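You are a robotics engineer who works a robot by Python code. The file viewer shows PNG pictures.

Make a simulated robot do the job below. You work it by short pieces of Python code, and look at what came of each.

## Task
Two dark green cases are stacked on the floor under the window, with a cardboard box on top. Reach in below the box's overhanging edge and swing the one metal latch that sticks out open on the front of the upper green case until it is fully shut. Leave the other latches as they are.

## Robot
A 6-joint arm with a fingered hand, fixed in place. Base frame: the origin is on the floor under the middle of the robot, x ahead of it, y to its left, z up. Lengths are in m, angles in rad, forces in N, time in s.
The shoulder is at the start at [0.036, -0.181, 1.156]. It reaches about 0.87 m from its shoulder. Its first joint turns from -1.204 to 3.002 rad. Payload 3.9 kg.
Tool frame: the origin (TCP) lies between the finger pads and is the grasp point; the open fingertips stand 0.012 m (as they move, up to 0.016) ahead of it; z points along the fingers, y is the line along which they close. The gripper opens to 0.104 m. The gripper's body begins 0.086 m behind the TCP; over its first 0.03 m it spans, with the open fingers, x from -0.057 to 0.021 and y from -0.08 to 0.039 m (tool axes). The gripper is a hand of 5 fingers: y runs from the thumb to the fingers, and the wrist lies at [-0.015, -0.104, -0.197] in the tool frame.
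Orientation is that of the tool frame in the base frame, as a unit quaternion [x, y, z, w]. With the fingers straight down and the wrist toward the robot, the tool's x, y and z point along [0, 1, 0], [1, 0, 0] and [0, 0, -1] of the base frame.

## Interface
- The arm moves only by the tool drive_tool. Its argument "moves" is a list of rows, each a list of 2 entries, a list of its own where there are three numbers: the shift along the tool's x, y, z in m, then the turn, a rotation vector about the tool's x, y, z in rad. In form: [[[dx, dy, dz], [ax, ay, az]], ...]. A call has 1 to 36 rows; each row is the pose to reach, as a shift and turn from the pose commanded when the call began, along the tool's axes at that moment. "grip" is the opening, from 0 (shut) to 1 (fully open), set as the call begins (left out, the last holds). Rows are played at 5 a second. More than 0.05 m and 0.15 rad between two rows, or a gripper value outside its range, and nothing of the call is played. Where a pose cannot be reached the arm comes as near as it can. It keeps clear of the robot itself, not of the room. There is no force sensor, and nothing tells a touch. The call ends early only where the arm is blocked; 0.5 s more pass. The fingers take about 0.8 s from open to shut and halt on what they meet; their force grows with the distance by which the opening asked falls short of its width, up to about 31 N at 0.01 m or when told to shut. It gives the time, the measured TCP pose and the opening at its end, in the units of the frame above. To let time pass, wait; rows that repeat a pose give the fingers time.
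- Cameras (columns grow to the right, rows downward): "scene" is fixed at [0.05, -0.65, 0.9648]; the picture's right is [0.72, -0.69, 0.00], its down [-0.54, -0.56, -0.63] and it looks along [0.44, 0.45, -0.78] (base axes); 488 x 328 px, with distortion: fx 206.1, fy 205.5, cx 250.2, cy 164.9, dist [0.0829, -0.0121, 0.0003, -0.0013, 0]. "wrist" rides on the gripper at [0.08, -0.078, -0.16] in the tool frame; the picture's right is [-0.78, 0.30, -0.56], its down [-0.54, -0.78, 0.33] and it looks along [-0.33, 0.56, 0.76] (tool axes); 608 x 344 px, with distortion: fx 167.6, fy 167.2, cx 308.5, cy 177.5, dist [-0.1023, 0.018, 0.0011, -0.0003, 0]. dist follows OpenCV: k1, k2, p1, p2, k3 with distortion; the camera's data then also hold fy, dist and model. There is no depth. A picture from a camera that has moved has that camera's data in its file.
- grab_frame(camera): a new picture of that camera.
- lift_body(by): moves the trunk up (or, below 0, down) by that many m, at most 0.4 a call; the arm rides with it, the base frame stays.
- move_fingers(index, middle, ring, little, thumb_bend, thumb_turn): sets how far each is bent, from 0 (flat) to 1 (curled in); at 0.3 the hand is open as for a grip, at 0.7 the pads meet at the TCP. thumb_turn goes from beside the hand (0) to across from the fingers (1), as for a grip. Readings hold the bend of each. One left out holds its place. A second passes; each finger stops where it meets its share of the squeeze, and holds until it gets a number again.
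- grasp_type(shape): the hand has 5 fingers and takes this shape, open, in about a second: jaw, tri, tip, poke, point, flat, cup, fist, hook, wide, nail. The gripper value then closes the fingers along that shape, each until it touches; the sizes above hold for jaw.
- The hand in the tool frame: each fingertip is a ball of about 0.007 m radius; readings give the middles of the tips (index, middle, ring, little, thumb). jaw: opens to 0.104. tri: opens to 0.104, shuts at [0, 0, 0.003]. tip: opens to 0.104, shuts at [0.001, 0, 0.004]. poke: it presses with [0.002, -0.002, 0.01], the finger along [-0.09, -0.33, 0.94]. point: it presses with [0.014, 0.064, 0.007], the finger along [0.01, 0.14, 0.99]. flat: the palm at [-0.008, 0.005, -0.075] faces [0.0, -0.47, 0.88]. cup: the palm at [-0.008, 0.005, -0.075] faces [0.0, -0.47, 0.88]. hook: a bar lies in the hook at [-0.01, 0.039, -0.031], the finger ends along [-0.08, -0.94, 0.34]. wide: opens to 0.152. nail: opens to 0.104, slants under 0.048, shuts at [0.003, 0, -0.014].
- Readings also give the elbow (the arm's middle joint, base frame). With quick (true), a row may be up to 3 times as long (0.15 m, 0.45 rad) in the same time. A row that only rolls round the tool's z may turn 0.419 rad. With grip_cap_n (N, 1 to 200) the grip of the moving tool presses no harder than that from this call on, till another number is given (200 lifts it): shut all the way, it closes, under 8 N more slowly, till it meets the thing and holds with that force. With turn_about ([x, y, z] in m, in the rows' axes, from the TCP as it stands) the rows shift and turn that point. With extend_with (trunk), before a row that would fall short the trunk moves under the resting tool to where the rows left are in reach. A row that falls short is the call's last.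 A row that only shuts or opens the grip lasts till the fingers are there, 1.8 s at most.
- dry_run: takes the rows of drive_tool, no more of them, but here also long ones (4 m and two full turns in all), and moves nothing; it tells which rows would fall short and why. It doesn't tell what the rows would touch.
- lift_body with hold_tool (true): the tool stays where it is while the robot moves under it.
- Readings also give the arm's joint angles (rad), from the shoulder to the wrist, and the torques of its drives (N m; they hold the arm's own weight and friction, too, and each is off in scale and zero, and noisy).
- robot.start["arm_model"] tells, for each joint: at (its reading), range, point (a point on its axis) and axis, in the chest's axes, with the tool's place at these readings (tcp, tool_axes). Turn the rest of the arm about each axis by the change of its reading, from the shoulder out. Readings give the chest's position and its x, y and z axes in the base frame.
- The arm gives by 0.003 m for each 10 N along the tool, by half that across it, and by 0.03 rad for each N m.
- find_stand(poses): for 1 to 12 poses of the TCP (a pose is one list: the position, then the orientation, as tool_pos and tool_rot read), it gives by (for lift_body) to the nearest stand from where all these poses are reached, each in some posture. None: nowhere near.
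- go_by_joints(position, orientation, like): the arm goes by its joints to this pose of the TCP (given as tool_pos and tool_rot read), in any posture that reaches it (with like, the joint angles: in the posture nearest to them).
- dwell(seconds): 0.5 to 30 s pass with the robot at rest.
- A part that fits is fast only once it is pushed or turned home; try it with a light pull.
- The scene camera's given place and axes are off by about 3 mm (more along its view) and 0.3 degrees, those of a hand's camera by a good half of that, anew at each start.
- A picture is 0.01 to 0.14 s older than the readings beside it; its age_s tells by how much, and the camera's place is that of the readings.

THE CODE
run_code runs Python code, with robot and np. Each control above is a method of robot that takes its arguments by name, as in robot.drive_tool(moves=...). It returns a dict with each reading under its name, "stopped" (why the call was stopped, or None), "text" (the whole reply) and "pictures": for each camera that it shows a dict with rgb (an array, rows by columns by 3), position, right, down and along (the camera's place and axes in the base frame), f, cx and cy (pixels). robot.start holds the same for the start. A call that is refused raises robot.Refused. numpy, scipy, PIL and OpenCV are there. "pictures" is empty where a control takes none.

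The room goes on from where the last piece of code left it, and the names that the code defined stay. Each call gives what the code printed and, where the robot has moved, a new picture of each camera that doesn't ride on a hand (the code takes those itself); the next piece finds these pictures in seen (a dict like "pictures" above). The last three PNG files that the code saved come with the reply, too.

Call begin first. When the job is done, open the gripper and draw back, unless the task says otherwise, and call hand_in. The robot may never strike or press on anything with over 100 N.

Request:
begin()

```text
The code runs in /workdir/runs/start0.
time_s: 0.0
tool_pos: [0.2672, -0.3734, 0.6593]
tool_rot: [0.707, 0.707, 0.001, 0.0]
width: 0.1034
shape: jaw
bend: [0.3, 0.3, 0.3, 0.3, 0.3, 0.97]
fingertips: [[0.0058, 0.0576, 0.0034], [-0.011, 0.059, 0.0037], [-0.0277, 0.0593, 0.0002], [-0.0434, 0.0571, -0.0194], [-0.0002, -0.059, 0.0017]]
joint angles: [-0.801, 0.89, 0.0, 2.073, 0.038, -0.52, 0.855]
joint torques: [-0.58, 8.48, -0.14, 4.58, -0.69, 0.48, 0.02]
elbow: [-0.1086, -0.441, 1.0019]
trunk travel left (down, up): [-0.264, 0.194]
chest position: [-0.0042, -0.0037, 1.1584]
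chest axes: [[0.9951, 0.0003, -0.0987], [0.0, 1.0, 0.0036], [0.0987, -0.0035, 0.9951]]
at 0 s; pictures: scene
```

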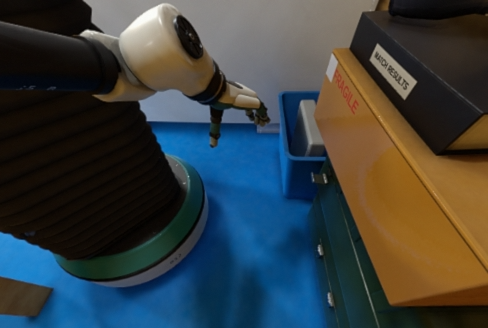

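```python
import numpy as np, cv2
from PIL import Image
print(robot.start.keys())
print(robot.start['arm_model'])
s=robot.grab_frame(camera='scene'); w=robot.grab_frame(camera='wrist')
print(s['text']); print(w['text'])
S=s['pictures']['scene']; W=w['pictures']['wrist']
print({k:v for k,v in S.items() if k!='rgb'}); print({k:v for k,v in W.items() if k!='rgb'})
def save(img,name,scale=3,box=None,gamma=1.0):
    im=img if box is None else img[box[1]:box[3],box[0]:box[2]]
    im=(255*(im/255.)**gamma).astype(np.uint8)
    im=cv2.resize(im,None,fx=scale,fy=scale,interpolation=cv2.INTER_CUBIC)
    Image.fromarray(im).save(name)
save(S['rgb'],'s.png',3,gamma=0.7)
save(S['rgb'],'sc.png',6,box=(270,130,420,328),gamma=0.6)
save(W['rgb'],'w.png',2,gamma=0.7)
```

```text
dict_keys(['stopped', 'text', 'time_s', 'tool_pos', 'tool_rot', 'width', 'shape', 'bend', 'fingertips', 'joint angles', 'joint torques', 'elbow', 'trunk travel left (down, up)', 'chest position', 'chest axes', 'pictures', 'arm_model'])
{'at': [-0.80041, 0.89099, 0.0, 2.07415, 0.0384, -0.52028, 0.85591], 'range': [[-1.15192, 2.96706], [-0.40143, 2.56563], [0.0, 0.0], [0.03491, 2.51327], [-2.86234, 2.86234], [-2.00713, 2.00713], [-3.00197, 3.00197]], 'point': [[0.0404, -0.1075, 0.0015], [0.0404, -0.1772, 0.0017], [-0.0044, -0.2545, -0.0414], [-0.0883, -0.4351, -0.1636], [-0.0098, -0.4193, -0.226], [0.195, -0.3827, -0.2806], [0.2323, -0.3829, -0.321]], 'axis': [[-0.0004, -1.0, 0.0035], [-0.6961, 0.0028, 0.718], [0.0, 0.0, 0.0], [0.5581, -0.6269, 0.5435], [0.8276, 0.3734, -0.4192], [0.5554, -0.6528, 0.5152], [0.6776, -0.0038, -0.7354]], 'slides': [False, False, False, False, False, False, False], 'tcp': [0.3184, -0.3686, -0.4666], 'tool_axes': [[-0.0001, 1.0, -0.0052], [0.9951, 0.0006, 0.0986], [0.0986, -0.0052, -0.9951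]]}
taken
taken
{'position': array([ 0.05  , -0.65  ,  0.9648]), 'right': array([ 0.7195, -0.6945,  0.    ]), 'down': array([-0.5406, -0.56  , -0.6279]), 'along': array([ 0.4361,  0.4518, -0.7783]), 'f': 206.1, 'cx': 250.2, 'cy': 164.9, 'fy': 205.5, 'dist': array([ 0.0829, -0.0121,  0.0003, -0.0013,  0.    ]), 'model': 'radial', 'age_s': 0.038}
{'position': array([ 0.1878, -0.2956,  0.8194]), 'right': array([ 0.2976, -0.7765,  0.5554]), 'down': array([-0.7761, -0.5356, -0.333 ]), 'along': array([ 0.556 , -0.332 , -0.7619]), 'f': 167.6, 'cx': 308.5, 'cy': 177.5, 'fy': 167.2, 'dist': array([-0.1023,  0.018 ,  0.0011, -0.0003,  0.    ]), 'model': 'radial', 'age_s': 0.038}
at 0 s; pictures: s.png, sc.png, w.png
```

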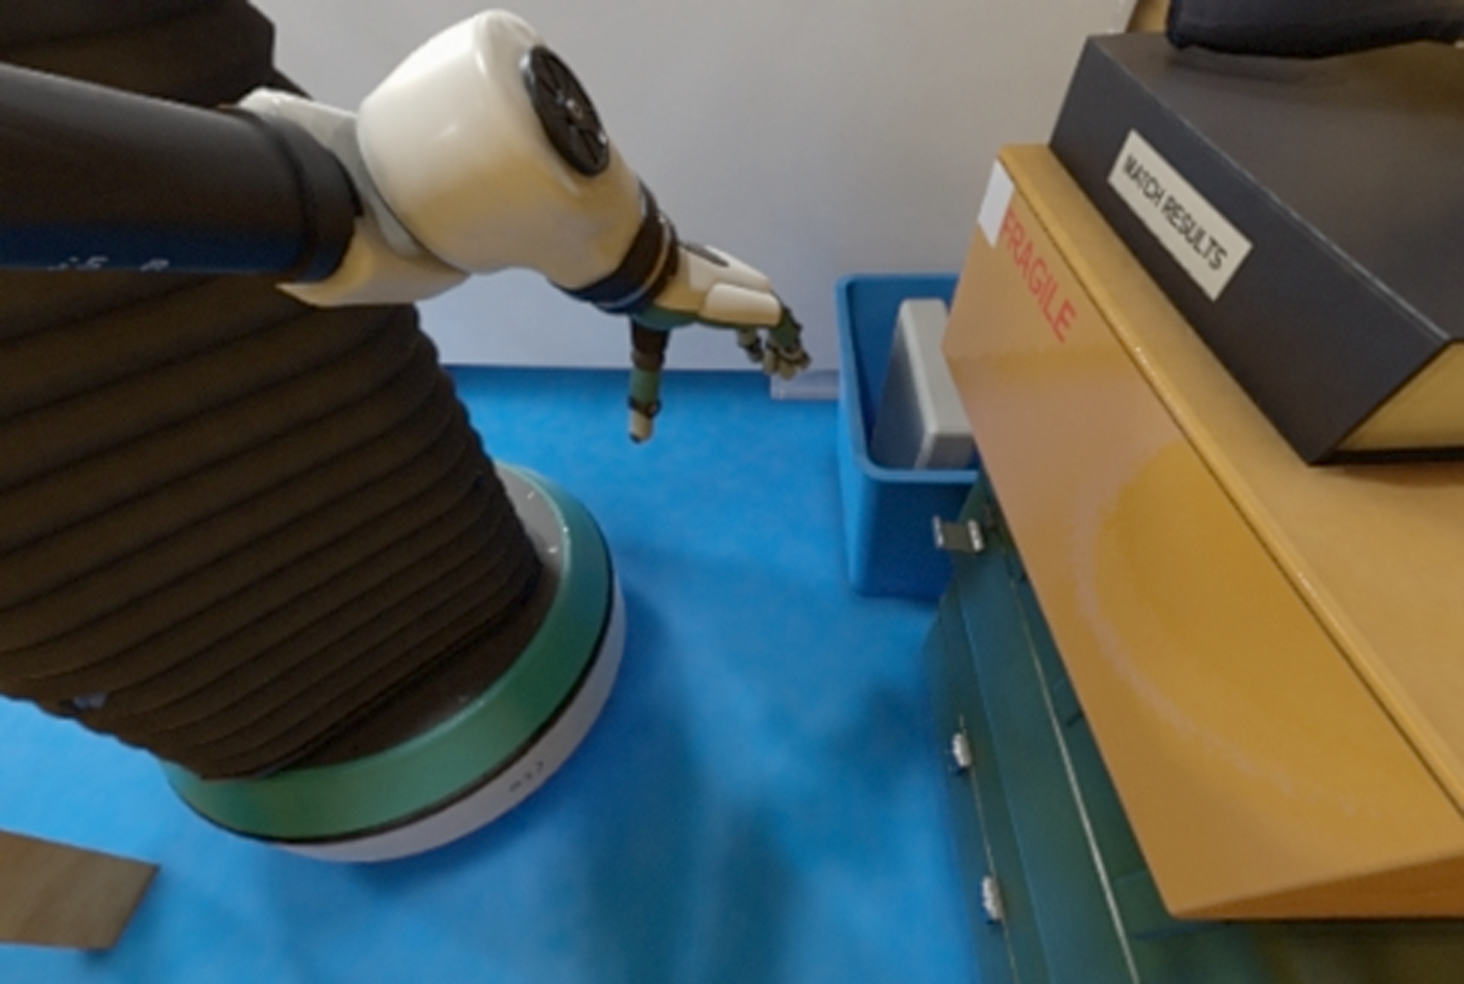

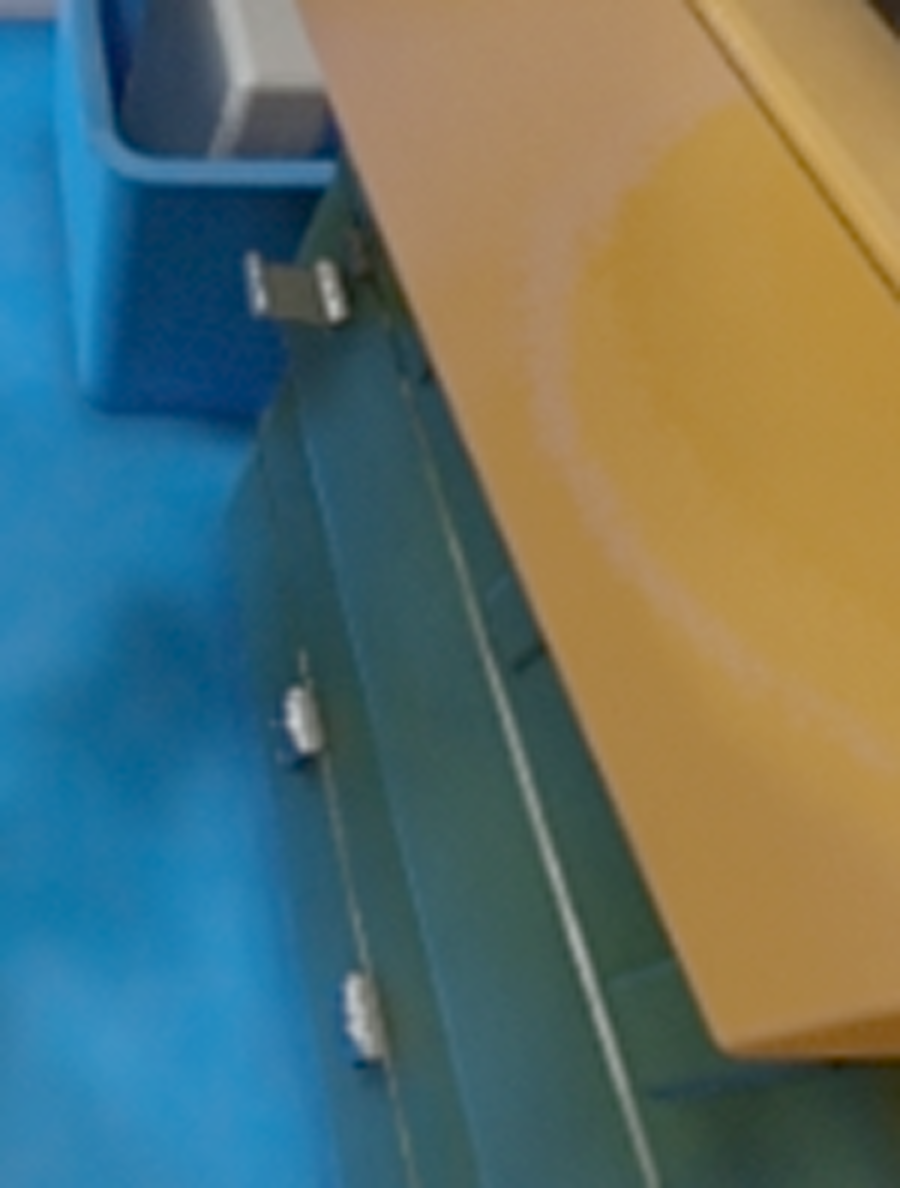

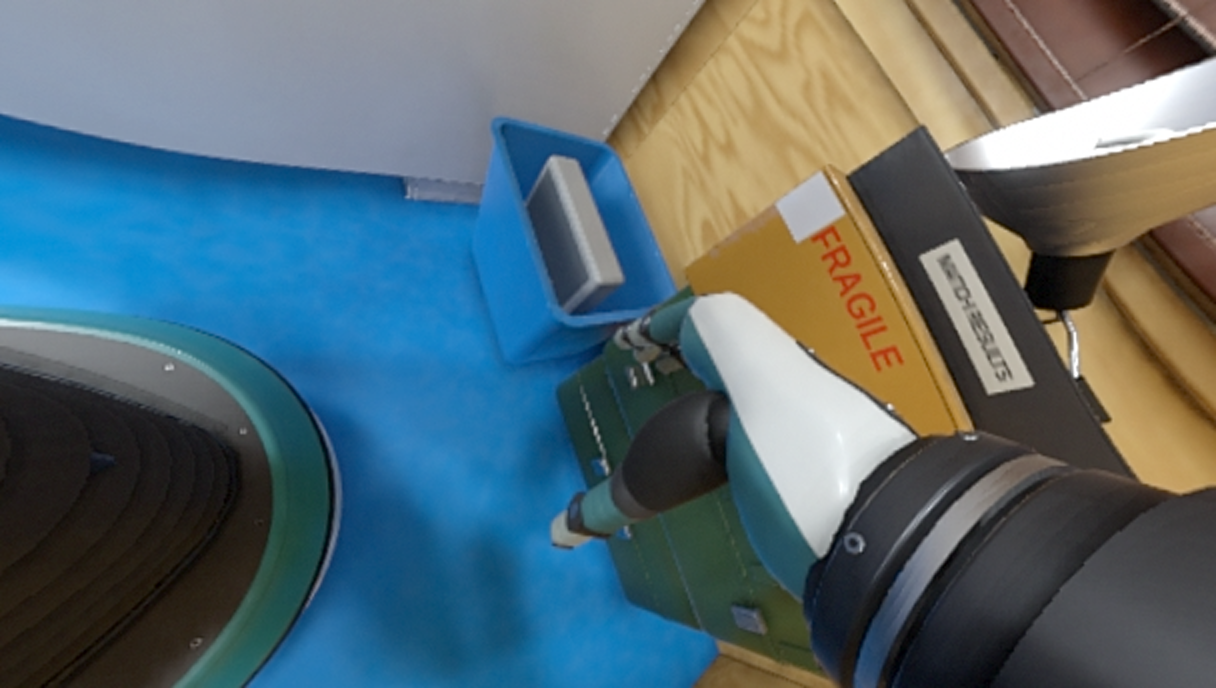

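```python
from scipy.spatial.transform import Rotation as Rot
def ray(P,u,v):
    K=np.array([[P['f'],0,P['cx']],[0,P['fy'],P['cy']],[0,0,1.]])
    p=cv2.undistortPointsIter(np.array([[[u,v]]],float),K,np.array(P['dist']),None,None,(cv2.TERM_CRITERIA_COUNT|cv2.TERM_CRITERIA_EPS,100,1e-10))[0,0]
    d=p[0]*P['right']+p[1]*P['down']+P['along']
    return np.array(P['position']),d/np.linalg.norm(d)
def proj(P,X):
    X=np.atleast_2d(X)-P['position']
    c=np.stack([X@P['right'],X@P['down'],X@P['along']],1)
    K=np.array([[P['f'],0,P['cx']],[0,P['fy'],P['cy']],[0,0,1.]])
    return cv2.projectPoints(c.reshape(-1,1,3),np.zeros(3),np.zeros(3),K,np.array(P['dist']))[0].reshape(-1,2)
def tri(*obs):
    A=np.zeros((3,3));b=np.zeros(3);rs=[]
    for P,u,v in obs:
        o,d=ray(P,u,v);M=np.eye(3)-np.outer(d,d);A+=M;b+=M@o;rs.append((o,M))
    X=np.linalg.solve(A,b)
    return X.round(4),[round(float(np.linalg.norm(M@(X-o))),4) for o,M in rs]
def atz(P,u,v,z):
    o,d=ray(P,u,v);return (o+d*(z-o[2])/d[2]).round(4)
def crop(P,name,box,scale=10,gamma=0.7,step=10,pts=None):
    img=P['rgb'];im=img[box[1]:box[3],box[0]:box[2]]
    im=(255*(im/255.)**gamma).astype(np.uint8)
    im=cv2.resize(im,None,fx=scale,fy=scale,interpolation=cv2.INTER_CUBIC)
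    im=np.ascontiguousarray(im)
    for u in range((box[0]//step+1)*step,box[2],step):
        x=int((u-box[0]+.5)*scale);cv2.line(im,(x,0),(x,10),(255,255,0),1);cv2.putText(im,str(u),(x-12,22),0,0.4,(255,255,0),1)
    for v in range((box[1]//step+1)*step,box[3],step):
        y=int((v-box[1]+.5)*scale);cv2.line(im,(0,y),(10,y),(255,255,0),1);cv2.putText(im,str(v),(12,y+4),0,0.4,(255,255,0),1)
    if pts is not None:
        for p in proj(P,pts):
            cv2.circle(im,(int((p[0]-box[0]+.5)*scale),int((p[1]-box[1]+.5)*scale)),3,(255,0,0),-1)
    Image.fromarray(im).save(name)
crop(S,'sc.png',(295,150,355,205),14)
crop(W,'wc.png',(290,145,360,210),14)
print('box top far',tri((S,333,49),(W,414,82)))
print('box bot far',tri((S,314,116),(W,343,134)))
print('latch',tri((S,313,177.5),(W,316,188.5)),tri((S,325,178),(W,324,186)))
print('lower latches',tri((S,320,250),(W,300,233)),tri((S,330,299),(W,312,266)))
```

```text
box top far (array([ 0.5032, -0.4313,  0.772 ]), [0.0023, 0.0023])
box bot far (array([ 0.5079, -0.4337,  0.5993]), [0.0023, 0.0023])
latch (array([ 0.4659, -0.5104,  0.4151]), [0.0017, 0.0017]) (array([ 0.4941, -0.5375,  0.4124]), [0.0016, 0.0016])
lower latches (array([ 0.4056, -0.653 ,  0.142 ]), [0.0071, 0.0071]) (array([ 0.2954, -0.7574,  0.153 ]), [0.0075, 0.0075])
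at 0 s; pictures: sc.png, wc.png
```

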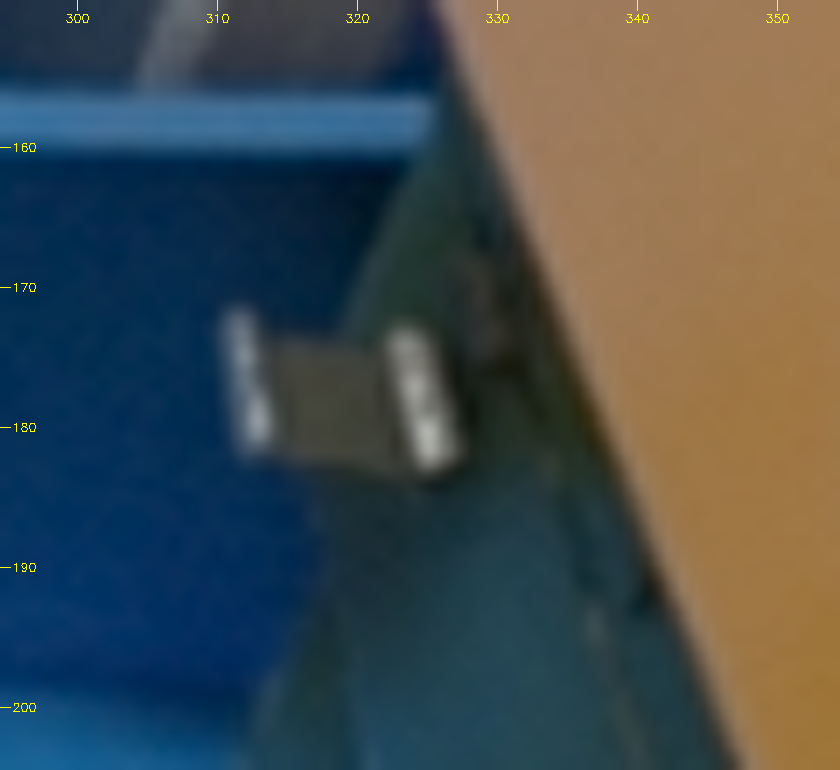

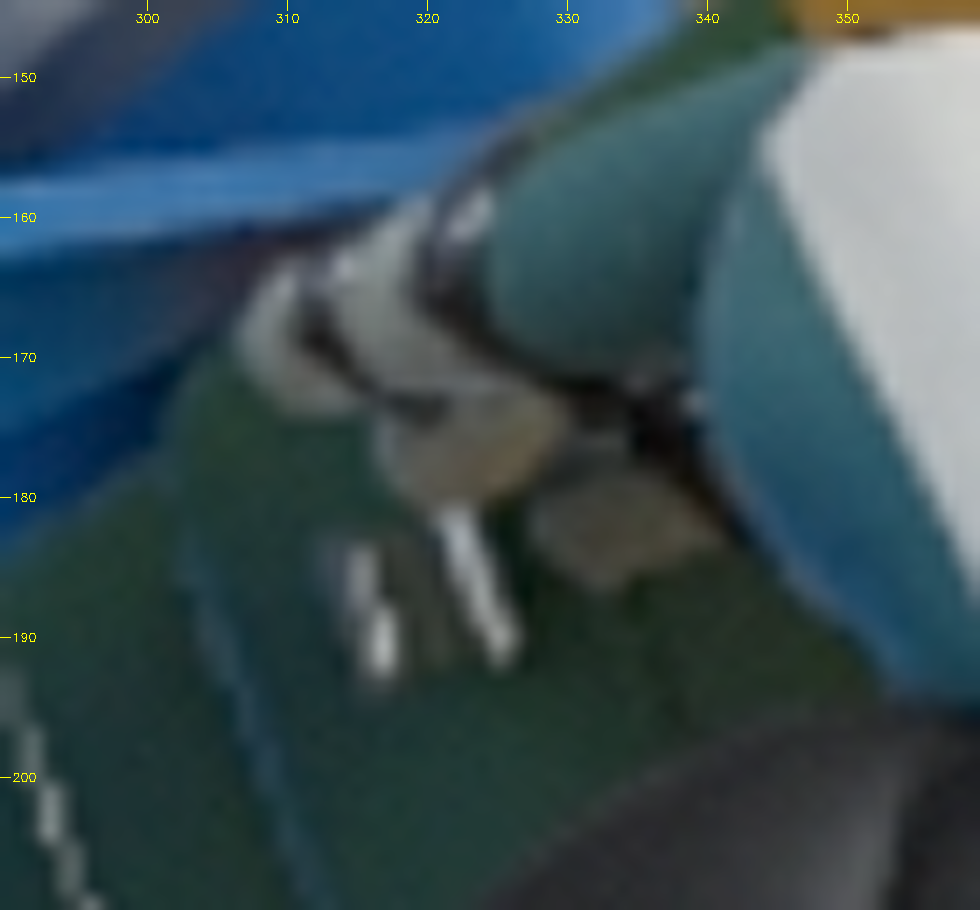

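```python
print('box near bottom',atz(S,391,305,0.6), 'far',atz(S,314,116,0.6))
print('box top edge',atz(S,333,49,0.772),atz(S,487,275,0.772))
for z in (0.42,0.44):
    print('seam',atz(S,337,194,z),atz(S,379,327,z))
for z in (0.25,0.28,0.3):
    print('bottom of upper case',atz(S,320,196,z),atz(S,350,327,z))
print('latch ends', [atz(S,*p,0.413) for p in [(311.3,172),(313,182),(323.2,173),(325.7,183)]])
print('closed latch',atz(W,374,309,0.44))
print('bin',tri((S,281,93),(W,248,60)),tri((S,289,157),(W,281,160)))
print('black box',tri((S,363,12),(W,461,63)))
```

```text
box near bottom [ 0.2207 -0.7602  0.6   ] far [ 0.5035 -0.4354  0.6   ]
box top edge [ 0.4976 -0.4344  0.772 ] [ 0.2151 -0.749   0.772 ]
seam [ 0.465  -0.5964  0.42  ] [ 0.251  -0.8131  0.42  ]
seam [ 0.4497 -0.5984  0.44  ] [ 0.2436 -0.8071  0.44  ]
bottom of upper case [ 0.5388 -0.5394  0.25  ] [ 0.258  -0.8137  0.25  ]
bottom of upper case [ 0.5182 -0.544   0.28  ] [ 0.2493 -0.8068  0.28  ]
bottom of upper case [ 0.5046 -0.5471  0.3   ] [ 0.2435 -0.8022  0.3   ]
latch ends [array([ 0.4843, -0.4927,  0.413 ]), array([ 0.4549, -0.5201,  0.413 ]), array([ 0.5089, -0.5221,  0.413 ]), array([ 0.4806, -0.5499,  0.413 ])]
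closed latch [ 0.1982 -0.8184  0.44  ]
bin (array([ 0.8472, -0.057 ,  0.3524]), [0.0003, 0.0003]) (array([ 0.5173, -0.378 ,  0.3655]), [0.0025, 0.0025])
black box (array([ 0.5191, -0.4581,  0.8347]), [0.002, 0.002])
at 0 s; pictures: none, as the robot has not moved
```

```python
n=np.array([-0.70,0.714,0]);n/=np.linalg.norm(n);up=np.array([0,0,1.]);t=np.cross(n,up)
H=np.array([0.494,-0.5375,0.412])
print(t)
def cf(X): X=np.array(X)-H; return np.array([X@n,X@t,X@up]).T.round(4)
def bf(a,b,c): return H+a*n+b*t+c*up
def ori(pitch,roll=0,yaw=0):
    # z toward the case, pitched down; roll 0: y up (palm down)
    f=Rot.from_rotvec(up*np.radians(yaw)).apply(-n)
    z=f*np.cos(np.radians(pitch))-up*np.sin(np.radians(pitch))
    y=f*np.sin(np.radians(pitch))+up*np.cos(np.radians(pitch))
    x=np.cross(y,z)
    return Rot.from_matrix(np.stack([x,y,z],1))*Rot.from_rotvec([0,0,np.radians(roll)])
r=robot.grasp_type(shape='point');print(r['text'])
tipT=np.array(r['fingertips'][0])
for pitch,roll,yaw in [(30,0,0),(20,0,0),(10,0,0),(20,90,0),(20,45,0),(0,90,0),(10,90,-30),(10,90,30),(0,180,0)]:
    R=ori(pitch,roll,yaw)
    poses=[list(bf(*p)-R.apply(tipT))+list(R.as_quat()) for p in [(0.1,0,-0.02),(0.03,0,-0.02),(0.01,0,0.035)]]
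    try: print(pitch,roll,yaw,R.as_matrix()[:,0].round(2),robot.find_stand(poses=poses)['text'])
    except Exception as e: print(e)
W1=robot.grab_frame(camera='wrist')['pictures']['wrist']
save(W1['rgb'],'w.png',2,gamma=0.7)
crop(W1,'wc.png',(345,280,405,340),14)
crop(W1,'wd.png',(290,150,360,210),14)
```

```text
[ 0.71407284  0.70007141 -0.        ]
time_s: 1.6
tool_pos: [0.2675, -0.3735, 0.6592]
tool_rot: [0.707, 0.707, 0.001, 0.0]
width: 0.0001
shape: point
bend: [0.29, 0.98, 0.98, 0.96, 1.0, 0.6]
fingertips: [[0.0135, 0.0601, 0.0006], [-0.0101, -0.0071, -0.055], [-0.0256, -0.0096, -0.0593], [-0.0375, -0.0112, -0.0614], [0.0181, 0.0329, -0.028]]
joint angles: [-0.799, 0.89, 0.0, 2.073, 0.04, -0.518, 0.855]
joint torques: [-0.59, 7.95, -0.07, 4.62, -0.62, 0.46, 0.0]
elbow: [-0.1086, -0.441, 1.0019]
trunk travel left (down, up): [-0.264, 0.194]
chest position: [-0.0042, -0.0036, 1.1584]
chest axes: [[0.9951, 0.0003, -0.0986], [0.0, 1.0, 0.0036], [0.0986, -0.0035, 0.9951]]
30 0 0 [0.71 0.7  0.  ] by: None
20 0 0 [ 0.71  0.7  -0.  ] by: None
10 0 0 [0.71 0.7  0.  ] by: None
20 90 0 [ 0.24 -0.24  0.94] by: None
20 45 0 [0.67 0.32 0.66] by: None
0 90 0 [0. 0. 1.] by: None
10 90 -30 [ 0.04 -0.17  0.98] by: None
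10 90 30 [ 0.17 -0.05  0.98] by: -0.2
0 180 0 [-0.71 -0.7   0.  ] by: -0.2
at 2 s; pictures: scene, w.png, wc.png, wd.png
```

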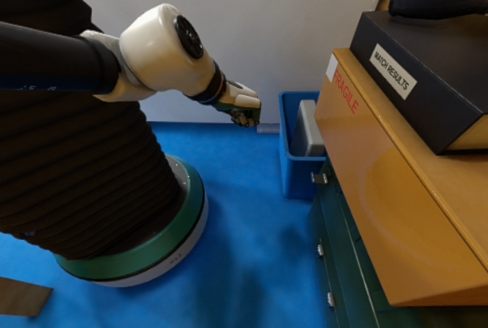

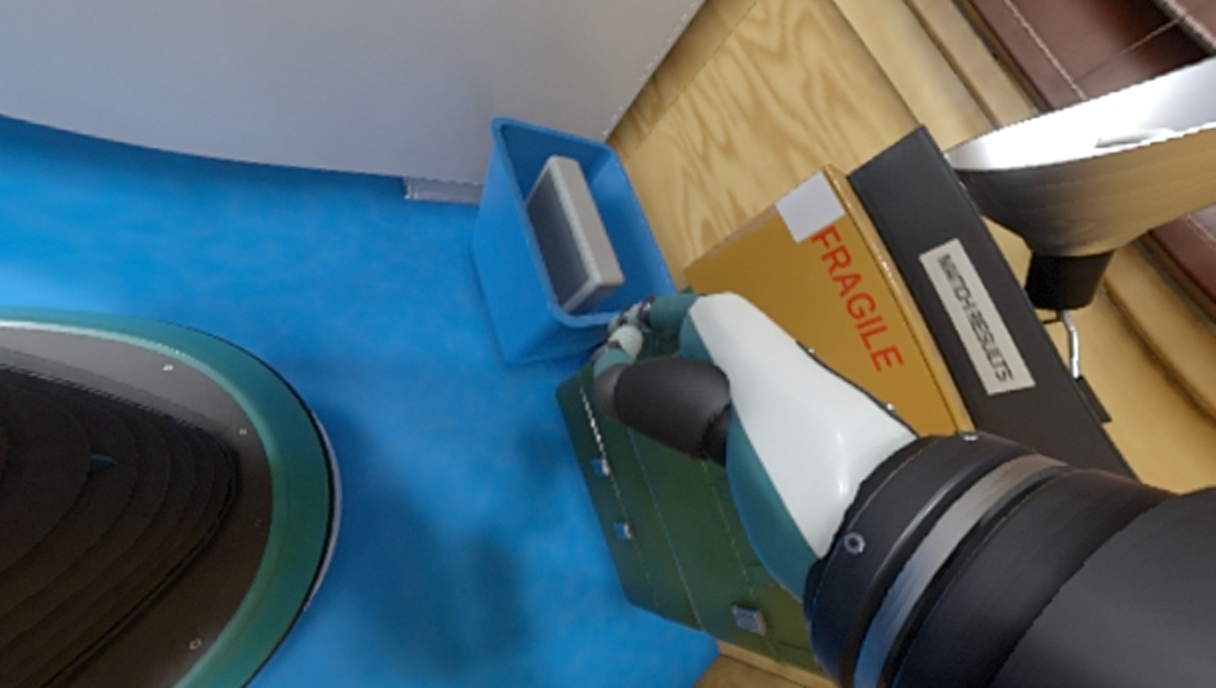

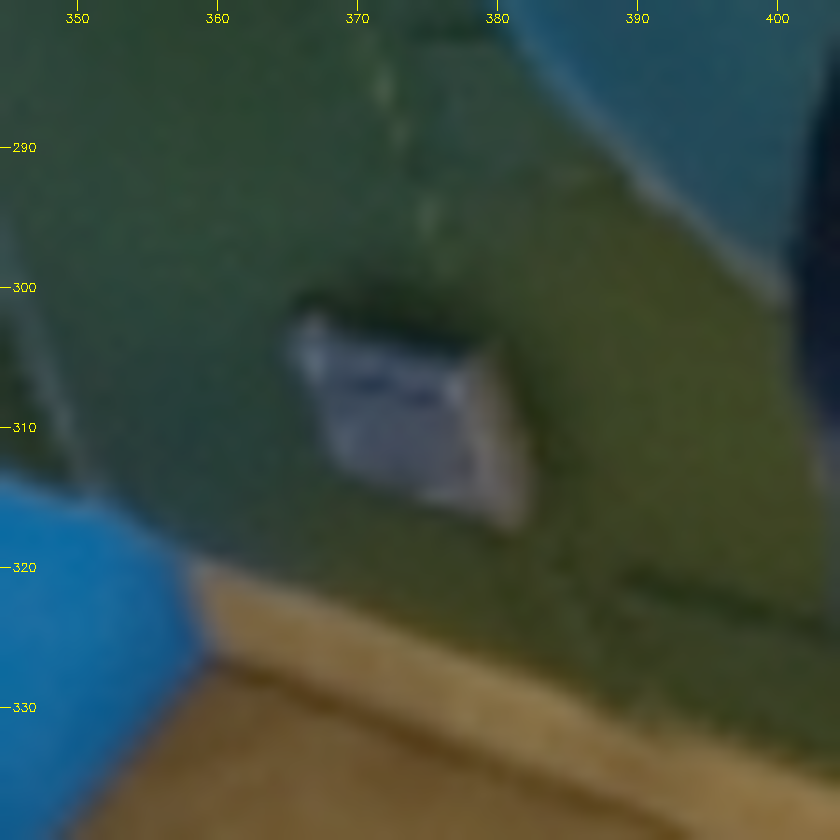

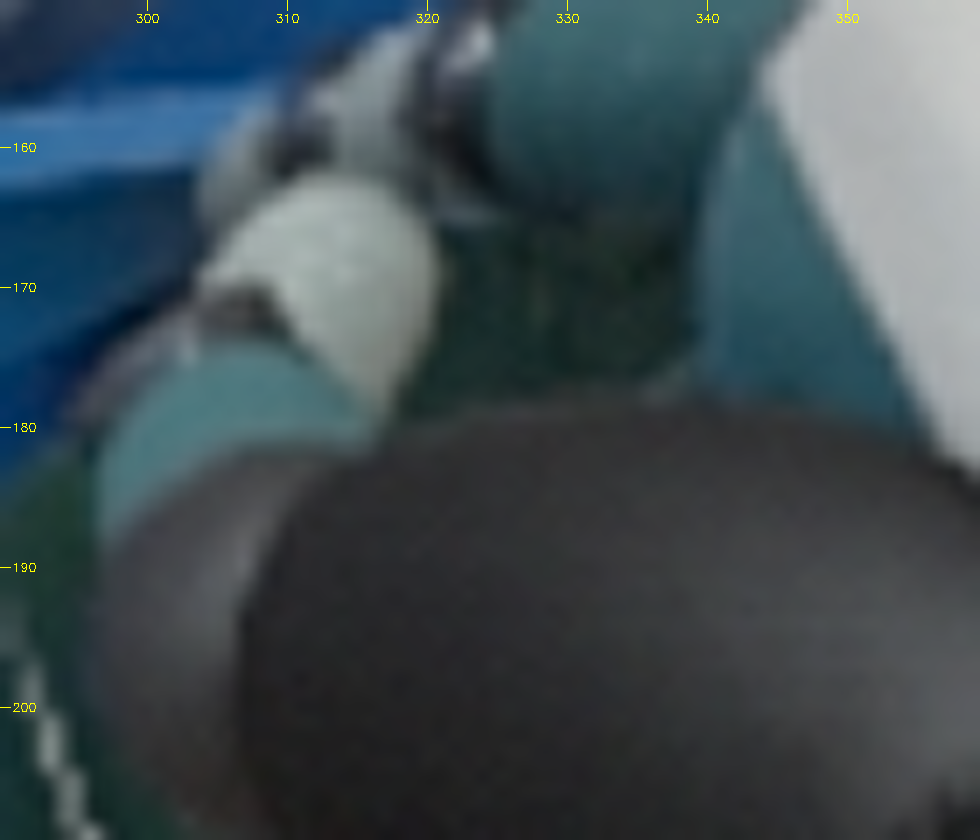

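```python
import time
t0=time.time()
for yaw in (-30,0,30):
  for pitch in (10,25,40,55):
    out=[]
    for roll in (-90,-45,0,45,90,135,180):
        R=ori(pitch,roll,yaw)
        poses=[list(bf(*p)-R.apply(tipT))+list(R.as_quat()) for p in [(0.08,0,-0.025),(0.025,0,-0.025),(0.005,0,0.035)]]
        try: out.append(robot.find_stand(poses=poses)['text'][4:])
        except Exception as e: out.append('err')
    print(yaw,pitch,out,round(time.time()-t0))
```

```text
-30 10 ['-0.2', 'None', 'None', 'None', 'None', 'None', '-0.2'] 1
-30 25 ['-0.2', '-0.2', 'None', 'None', 'None', '-0.2', '-0.2'] 2
-30 40 ['-0.2', '-0.2', '-0.2', 'None', 'None', 'None', '-0.2'] 3
-30 55 ['-0.2', '-0.2', '-0.2', '-0.2', 'None', 'None', '-0.2'] 4
0 10 ['-0.2', 'None', 'None', 'None', 'None', '-0.2', '-0.2'] 5
0 25 ['-0.2', 'None', 'None', 'None', '-0.2', '-0.2', '-0.2'] 6
0 40 ['-0.2', '-0.2', '-0.2', '-0.2', '-0.2', 'None', '-0.2'] 7
0 55 ['-0.2', '-0.2', '-0.2', '-0.2', '-0.2', 'None', '-0.2'] 8
30 10 ['None', 'None', 'None', 'None', '-0.2', '-0.2', '-0.2'] 9
30 25 ['None', 'None', 'None', 'None', '-0.2', 'None', '-0.2'] 10
30 40 ['None', 'None', 'None', '-0.2', '-0.2', '-0.2', '-0.2'] 11
30 55 ['None', 'None', '-0.2', '-0.2', '-0.2', '-0.2', '-0.2'] 12
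at 2 s; pictures: scene
```

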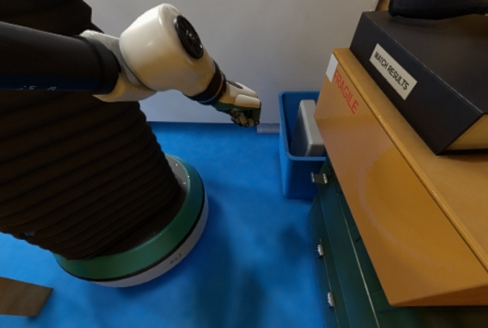

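```python
r=robot.lift_body(by=-0.1);print(r['text'])
W2=robot.grab_frame(camera='wrist')['pictures']['wrist']
save(W2['rgb'],'w.png',2,gamma=0.7)
```

```text
time_s: 3.5
tool_pos: [0.2687, -0.3722, 0.5591]
tool_rot: [0.707, 0.707, 0.0, -0.001]
width: 0.0959
shape: point
bend: [0.29, 1.0, 1.0, 1.0, 0.98, 0.87]
fingertips: [[0.0142, 0.062, 0.0004], [-0.01, -0.0068, -0.0571], [-0.0253, -0.0102, -0.0632], [-0.0363, -0.0102, -0.0664], [0.0178, 0.0298, -0.0272]]
joint angles: [-1.011, 1.321, 0.0, 1.979, -0.761, -0.443, 2.018]
joint torques: [0.65, 4.71, -0.09, 2.75, -0.2, -0.16, 0.02]
elbow: [0.0015, -0.5029, 0.9915]
trunk travel left (down, up): [-0.164, 0.294]
chest position: [0.0313, -0.003, 1.0543]
chest axes: [[0.9747, 0.0007, -0.2237], [0.0002, 1.0, 0.0039], [0.2237, -0.0039, 0.9747]]
at 3 s; pictures: scene, w.png
```

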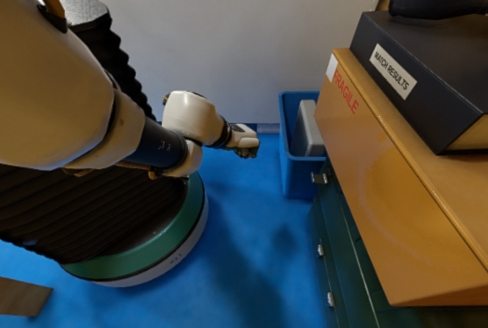

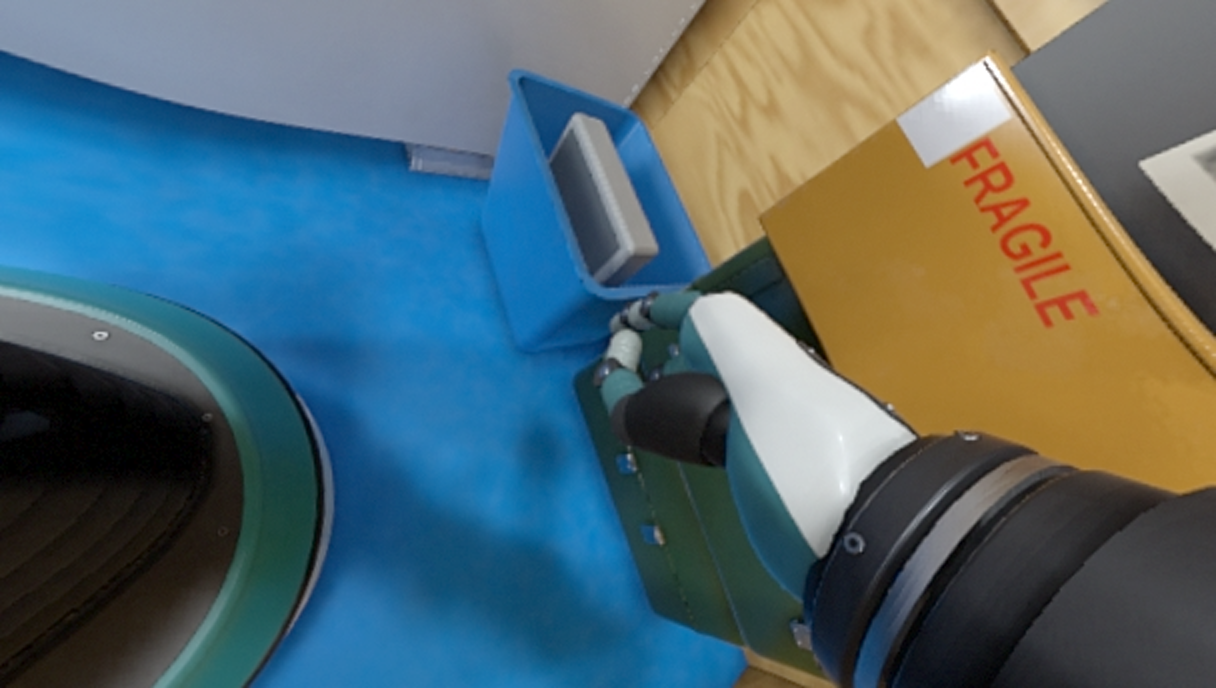

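```python
from scipy.optimize import least_squares
AM=robot.start['arm_model'];q_at=np.array(AM['at']);PT=np.array(AM['point']);AX=np.array(AM['axis']);RG=np.array(AM['range'])
idx=[0,1,3,4,5,6]
def fk(q,chest):
    Rm=np.eye(3);p=np.zeros(3);pts=[]
    for i in range(7):
        pts.append(Rm@PT[i]+p)
        if i==2: continue
        Ri=Rot.from_rotvec(AX[i]/np.linalg.norm(AX[i])*(q[i]-q_at[i])).as_matrix()
        p=p+Rm@(PT[i]-Ri@PT[i]);Rm=Rm@Ri
    cp,cR=chest
    return cR@(Rm@np.array(AM['tcp'])+p)+cp, cR@Rm@np.array(AM['tool_axes']).T, np.array(pts)@cR.T+cp
def chest_of(r): return np.array(r['chest position']),np.array(r['chest axes']).T
ch=chest_of(r);p,Rm,pts=fk(r['joint angles'],ch);print(p,r['tool_pos'],Rm.round(2));print(pts.round(3))
def ik(p,R,chest,q0):
    Rm=R.as_matrix()
    def f(x):
        q=np.zeros(7);q[idx]=x
        a,b,_=fk(q,chest)
        return np.r_[a-p,0.3*Rot.from_matrix(b@Rm.T).as_rotvec()]
    x0=np.clip(np.array(q0)[idx],RG[idx,0]+1e-3,RG[idx,1]-1e-3)
    s=least_squares(f,x0,bounds=(RG[idx,0],RG[idx,1]),max_nfev=40)
    q=np.zeros(7);q[idx]=s.x
    return q,np.linalg.norm(s.fun)
ch2=(np.array([0.07,-0.003,0.95]),Rot.from_rotvec([0,0.36,0]).as_matrix())
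rng=np.random.default_rng(0)
def allik(p,R,chest,N=10):
    sols=[]
    for k in range(N):
        q0=np.array([rng.uniform(-1,0.5),rng.uniform(0,1.2),0,rng.uniform(.5,2),rng.uniform(-2.5,2.5),rng.uniform(-1.5,1.5),rng.uniform(-2.8,2.8)])
        q,e=ik(p,R,chest,q0)
        if e<1e-3 and not any(np.abs(q-s).max()<0.05 for s in sols): sols.append(q)
    return sols
t0=time.time()
for pitch,roll,yaw in [(40,0,0),(40,0,-30),(25,-45,-30),(40,-45,0),(25,-90,0),(10,-90,0),(25,90,0),(25,90,30),(40,45,0),(10,135,0),(0,180,0)]:
    R=ori(pitch,roll,yaw);p=bf(0.025,0,-0.02)-R.apply(tipT)
    print(pitch,roll,yaw,'finger',(np.array([n,t,up])@R.apply([0.01,.14,.99])).round(2))
    for q in allik(p,R,ch2,8):
        pts=fk(q,ch2)[2]
        print('   ',q.round(2),'elb',cf(pts[3]).round(2),'wr',cf(pts[5]).round(2),cf(pts[6]).round(2))
print(time.time()-t0)
```

```text
[ 0.26871585 -0.36913202  0.56047626] [0.2687, -0.3722, 0.5591] [[-0.  1. -0.]
 [ 1.  0. -0.]
 [-0. -0. -1.]]
[[ 0.071 -0.11   1.046]
 [ 0.071 -0.18   1.046]
 [ 0.048 -0.276  1.038]
 [ 0.004 -0.501  0.991]
 [ 0.039 -0.49   0.897]
 [ 0.165 -0.384  0.758]
 [ 0.198 -0.384  0.714]]
40 0 0 finger [-0.85  0.01 -0.53]
    [ 0.2   0.38  0.    0.73 -2.07 -0.89  2.88] elb [ 0.45 -0.13  0.22] wr [ 0.28 -0.03 -0.02] [ 0.23 -0.03 -0.02]
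    [ 0.15  0.31  0.    1.19  1.38  0.8  -0.8 ] elb [ 0.48 -0.12  0.21] wr [ 0.28 -0.03 -0.02] [ 0.23 -0.03 -0.02]
40 0 -30 finger [-0.74 -0.42 -0.53]
    [ 0.43  0.18  0.    1.    1.65  1.23 -1.07] elb [ 0.45 -0.03  0.2 ] wr [ 0.26  0.1  -0.02] [ 0.21  0.08 -0.02]
    [ 0.5   0.17  0.    0.48 -1.67 -1.23  2.56] elb [ 0.43 -0.01  0.21] wr [ 0.26  0.1  -0.02] [ 0.21  0.08 -0.02]
25 -45 -30 finger [-0.86 -0.38 -0.34]
    [ 0.19  0.27  0.    1.16  1.33  0.94 -1.49] elb [ 0.48 -0.11  0.21] wr [ 0.28 -0.01 -0.02] [ 0.23 -0.01 -0.02]
    [ 0.24  0.34  0.    0.69 -2.04 -1.03  2.14] elb [ 0.45 -0.11  0.21] wr [ 0.28 -0.01 -0.02] [ 0.23 -0.01 -0.02]
40 -45 0 finger [-0.82  0.11 -0.57]
    [-0.02  0.53  0.    1.27  0.98  0.47 -0.87] elb [ 0.46 -0.2   0.25] wr [ 0.24 -0.14  0.03] [ 0.19 -0.11  0.02]
    [ 0.03  0.68  0.    0.93 -2.52 -0.62  2.82] elb [ 0.41 -0.21  0.27] wr [ 0.24 -0.14  0.03] [ 0.19 -0.11  0.02]
25 -90 0 finger [-0.89  0.14 -0.43]
    [-0.06  0.65  0.    1.25  0.37  0.34 -0.96] elb [ 0.44 -0.22  0.27] wr [ 0.19 -0.16  0.09] [ 0.15 -0.13  0.07]
10 -90 0 finger [-0.97  0.14 -0.18]
    [ 0.02  0.54  0.    1.08  0.39  0.63 -1.22] elb [ 0.45 -0.19  0.25] wr [ 0.21 -0.16  0.04] [ 0.17 -0.13  0.03]
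25 90 0 finger [-0.9  -0.14 -0.41]
    [ 0.6   0.12  0.    0.61 -1.28 -1.19 -2.76] elb [0.42 0.02 0.21] wr [0.22 0.16 0.04] [0.18 0.13 0.02]
    [ 0.55  0.21  0.    1.07  2.08  1.3  -0.04] elb [ 0.41 -0.01  0.21] wr [0.22 0.16 0.04] [0.18 0.13 0.02]
25 90 30 finger [-0.85  0.33 -0.41]
    [ 0.2   0.27  0.    1.02 -1.46 -0.75 -2.77] elb [ 0.48 -0.1   0.21] wr [0.27 0.05 0.04] [0.22 0.04 0.02]
    [ 0.16  0.36  0.    1.44  2.13  0.87 -0.14] elb [ 0.46 -0.13  0.22] wr [0.27 0.05 0.04] [0.22 0.04 0.02]
40 45 0 finger [-0.83 -0.09 -0.56]
    [ 0.35  0.22  0.    1.18  1.84  1.12 -0.64] elb [ 0.45 -0.06  0.2 ] wr [0.26 0.1  0.  ] [ 0.22  0.07 -0.01]
    [ 0.4   0.18  0.    0.7  -1.57 -1.07  2.99] elb [ 0.45 -0.04  0.2 ] wr [0.26 0.1  0.  ] [ 0.22  0.07 -0.01]
10 135 0 finger [-0.96 -0.11 -0.26]
    [ 0.44  0.17  0.    1.09 -0.9  -1.09 -2.39] elb [ 0.45 -0.03  0.2 ] wr [0.2  0.14 0.11] [0.16 0.11 0.08]
0 180 0 finger [-0.99 -0.01 -0.14]
    [ 0.12  0.37  0.    1.48 -0.57 -0.74 -1.81] elb [ 0.47 -0.14  0.22] wr [0.22 0.03 0.14] [0.18 0.03 0.11]
4.8721959590911865
at 3 s; pictures: none, as the robot has not moved
```

```python
camT=np.array([0.08,-0.078,-0.16])
R=ori(5,180,0);pA=bf(0.2,0,0.11)-R.apply(tipT)
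q0=np.array(r['joint angles'])
qA,e=ik(pA,R,ch,[0,0.4,0,1.5,-0.6,-0.7,-1.8]);print(qA.round(2),e)
for s_ in np.linspace(0,1,9):
    q=q0+(qA-q0)*s_;p,Rm,pts=fk(q,ch)
    print(round(s_,2),'tip',cf(p+Rm@tipT).round(2),'cam',cf(p+Rm@camT).round(2),(p+Rm@camT).round(2),'wr',cf(pts[5]).round(2),pts[5].round(2),'elb',cf(pts[3]).round(2))
r=robot.move_fingers(thumb_bend=0.6,thumb_turn=0.0);print(r['text'])
W3=robot.grab_frame(camera='wrist')['pictures']['wrist']
save(W3['rgb'],'w.png',2,gamma=0.7)
```

```text
[-0.26  0.07  0.    1.89 -0.69 -0.92 -2.  ] 2.507070513451135e-09
0.0 tip [0.25 0.01 0.15] cam [ 0.39 -0.04  0.31] [ 0.19 -0.29  0.72] wr [ 0.34 -0.13  0.35] [ 0.16 -0.38  0.76] elb [ 0.37 -0.32  0.58]
0.12 tip [ 0.22 -0.    0.15] cam [ 0.39 -0.06  0.28] [ 0.18 -0.3   0.69] wr [ 0.34 -0.13  0.34] [ 0.16 -0.38  0.75] elb [ 0.41 -0.34  0.55]
0.25 tip [ 0.2  -0.02  0.15] cam [ 0.39 -0.08  0.25] [ 0.16 -0.32  0.66] wr [ 0.35 -0.13  0.33] [ 0.16 -0.38  0.75] elb [ 0.45 -0.35  0.52]
0.38 tip [ 0.18 -0.03  0.15] cam [ 0.38 -0.1   0.22] [ 0.16 -0.34  0.63] wr [ 0.35 -0.12  0.32] [ 0.16 -0.37  0.74] elb [ 0.49 -0.34  0.48]
0.5 tip [ 0.17 -0.05  0.14] cam [ 0.37 -0.12  0.21] [ 0.15 -0.35  0.62] wr [ 0.36 -0.1   0.31] [ 0.17 -0.35  0.72] elb [ 0.52 -0.32  0.45]
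0.62 tip [ 0.17 -0.05  0.13] cam [ 0.37 -0.13  0.21] [ 0.15 -0.36  0.62] wr [ 0.36 -0.08  0.3 ] [ 0.18 -0.33  0.71] elb [ 0.55 -0.3   0.41]
0.75 tip [ 0.18 -0.05  0.12] cam [ 0.36 -0.12  0.22] [ 0.15 -0.36  0.63] wr [ 0.37 -0.05  0.29] [ 0.2  -0.31  0.71] elb [ 0.58 -0.26  0.38]
0.88 tip [ 0.19 -0.03  0.11] cam [ 0.36 -0.1   0.24] [ 0.17 -0.35  0.65] wr [ 0.38 -0.01  0.29] [ 0.22 -0.28  0.7 ] elb [ 0.6  -0.21  0.35]
1.0 tip [0.2  0.   0.11] cam [ 0.35 -0.07  0.26] [ 0.2  -0.34  0.67] wr [0.38 0.03 0.29] [ 0.25 -0.24  0.7 ] elb [ 0.62 -0.16  0.33]
time_s: 5.5
tool_pos: [0.267, -0.3723, 0.5582]
tool_rot: [0.708, 0.706, 0.001, -0.001]
width: 0.0854
shape: fingers
bend: [0.29, 1.0, 1.0, 1.0, 0.39, 0.37]
fingertips: [[0.0142, 0.062, 0.0004], [-0.01, -0.0068, -0.0571], [-0.0253, -0.0102, -0.0632], [-0.0363, -0.0102, -0.0664], [0.0774, -0.01, -0.0287]]
joint angles: [-1.011, 1.319, 0.0, 1.983, -0.754, -0.445, 2.012]
joint torques: [0.48, 5.85, -0.06, 2.99, -0.27, -0.16, 0.04]
elbow: [0.0005, -0.5036, 0.9925]
trunk travel left (down, up): [-0.164, 0.294]
chest position: [0.0286, -0.0052, 1.0537]
chest axes: [[0.9748, 0.0009, -0.2231], [0.0, 1.0, 0.0038], [0.2231, -0.0038, 0.9748]]
at 6 s; pictures: scene, w.png
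```

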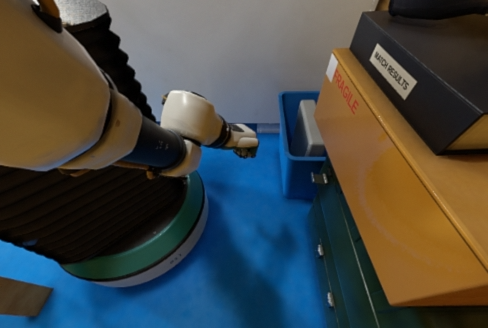

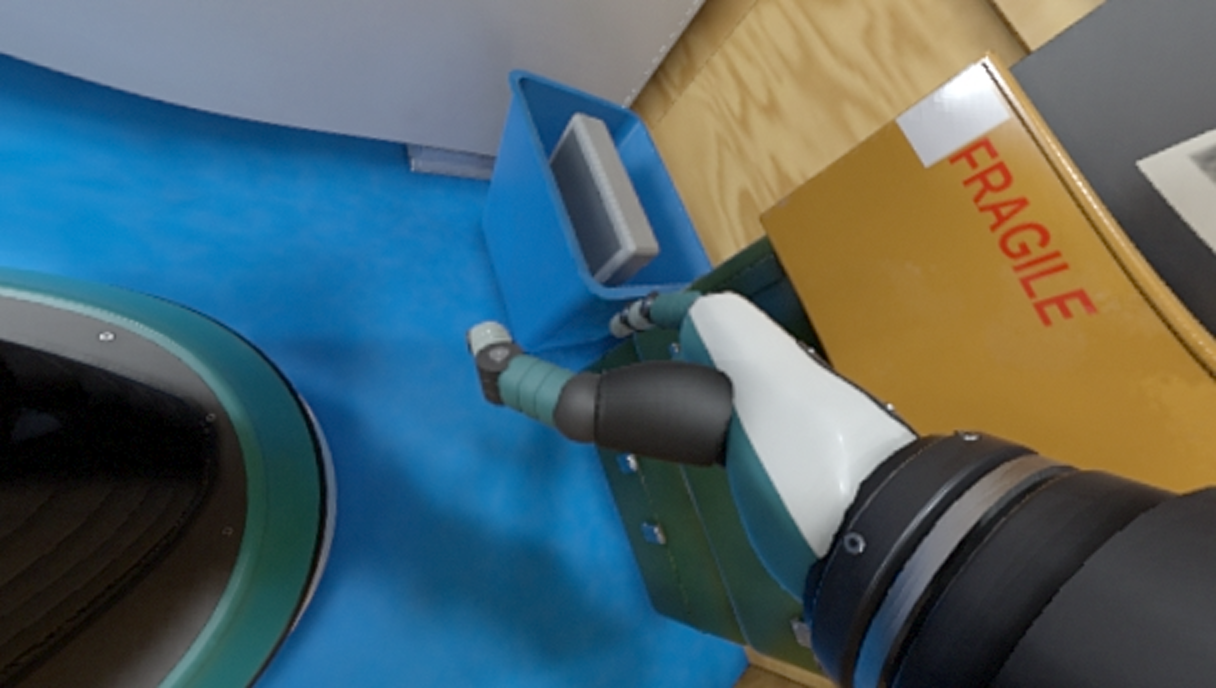

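```python
r=robot.dwell(seconds=1.5);print(r['bend'],r['fingertips'])
ch=chest_of(r)
R=ori(5,180,0);pA=bf(0.17,-0.03,0.10)-R.apply(tipT)
qA,e=ik(pA,R,ch,qA);print(qA.round(2),e)
q0=np.array(r['joint angles'])
for s_ in np.linspace(0,1,9):
    q=q0+(qA-q0)*s_;p,Rm,pts=fk(q,ch)
    print(round(s_,2),'tip',cf(p+Rm@tipT).round(2),'thumb',cf(p+Rm@np.array(r['fingertips'][4])).round(2),'elb',cf(pts[3]).round(2))
try:
    r=robot.go_by_joints(position=pA.tolist(),orientation=R.as_quat().tolist(),like=qA.tolist());print(r['text'])
except robot.Refused as e: print(e)
W3=robot.grab_frame(camera='wrist')['pictures']['wrist']
save(W3['rgb'],'w.png',2,gamma=0.7)
```

```text
[0.29, 1.0, 1.0, 1.0, 0.39, 0.03] [[0.0142, 0.062, 0.0004], [-0.01, -0.0068, -0.0571], [-0.0253, -0.0102, -0.0632], [-0.0363, -0.0102, -0.0664], [0.0938, 0.0063, -0.0652]]
[-0.26  0.22  0.    1.84 -0.6  -0.9  -1.91] 1.0367897503403241e-14
0.0 tip [0.25 0.01 0.15] thumb [0.34 0.02 0.21] elb [ 0.37 -0.33  0.58]
0.12 tip [ 0.22 -0.01  0.15] thumb [0.33 0.   0.19] elb [ 0.4  -0.34  0.55]
0.25 tip [ 0.19 -0.02  0.15] thumb [ 0.31 -0.03  0.16] elb [ 0.44 -0.35  0.52]
0.38 tip [ 0.17 -0.04  0.14] thumb [ 0.29 -0.06  0.14] elb [ 0.47 -0.34  0.49]
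0.5 tip [ 0.16 -0.06  0.14] thumb [ 0.27 -0.1   0.12] elb [ 0.5  -0.33  0.46]
0.62 tip [ 0.15 -0.07  0.13] thumb [ 0.26 -0.12  0.12] elb [ 0.53 -0.31  0.42]
0.75 tip [ 0.16 -0.07  0.12] thumb [ 0.25 -0.14  0.13] elb [ 0.55 -0.28  0.39]
0.88 tip [ 0.16 -0.06  0.11] thumb [ 0.24 -0.13  0.14] elb [ 0.57 -0.24  0.36]
1.0 tip [ 0.17 -0.03  0.1 ] thumb [ 0.23 -0.11  0.16] elb [ 0.59 -0.19  0.33]
time_s: 12.8
tool_pos: [0.3668, -0.4305, 0.5713]
tool_rot: [-0.277, 0.684, -0.625, 0.256]
width: 0.1024
shape: fingers
bend: [0.29, 1.0, 1.0, 1.0, 0.39, 0.03]
fingertips: [[0.0142, 0.062, 0.0004], [-0.01, -0.0068, -0.0571], [-0.0253, -0.0102, -0.0632], [-0.0363, -0.0102, -0.0664], [0.0938, 0.0063, -0.0652]]
joint angles: [-0.26, 0.22, 0.0, 1.841, -0.6, -0.899, -1.913]
joint torques: [1.15, 4.16, 0.05, 6.08, -0.94, 0.27, 0.0]
elbow: [-0.0556, -0.2545, 0.7475]
trunk travel left (down, up): [-0.164, 0.294]
chest position: [0.0304, -0.0027, 1.0539]
chest axes: [[0.9748, 0.0006, -0.2232], [0.0, 1.0, 0.0026], [0.2232, -0.0025, 0.9748]]
at 13 s; pictures: scene, w.png
```

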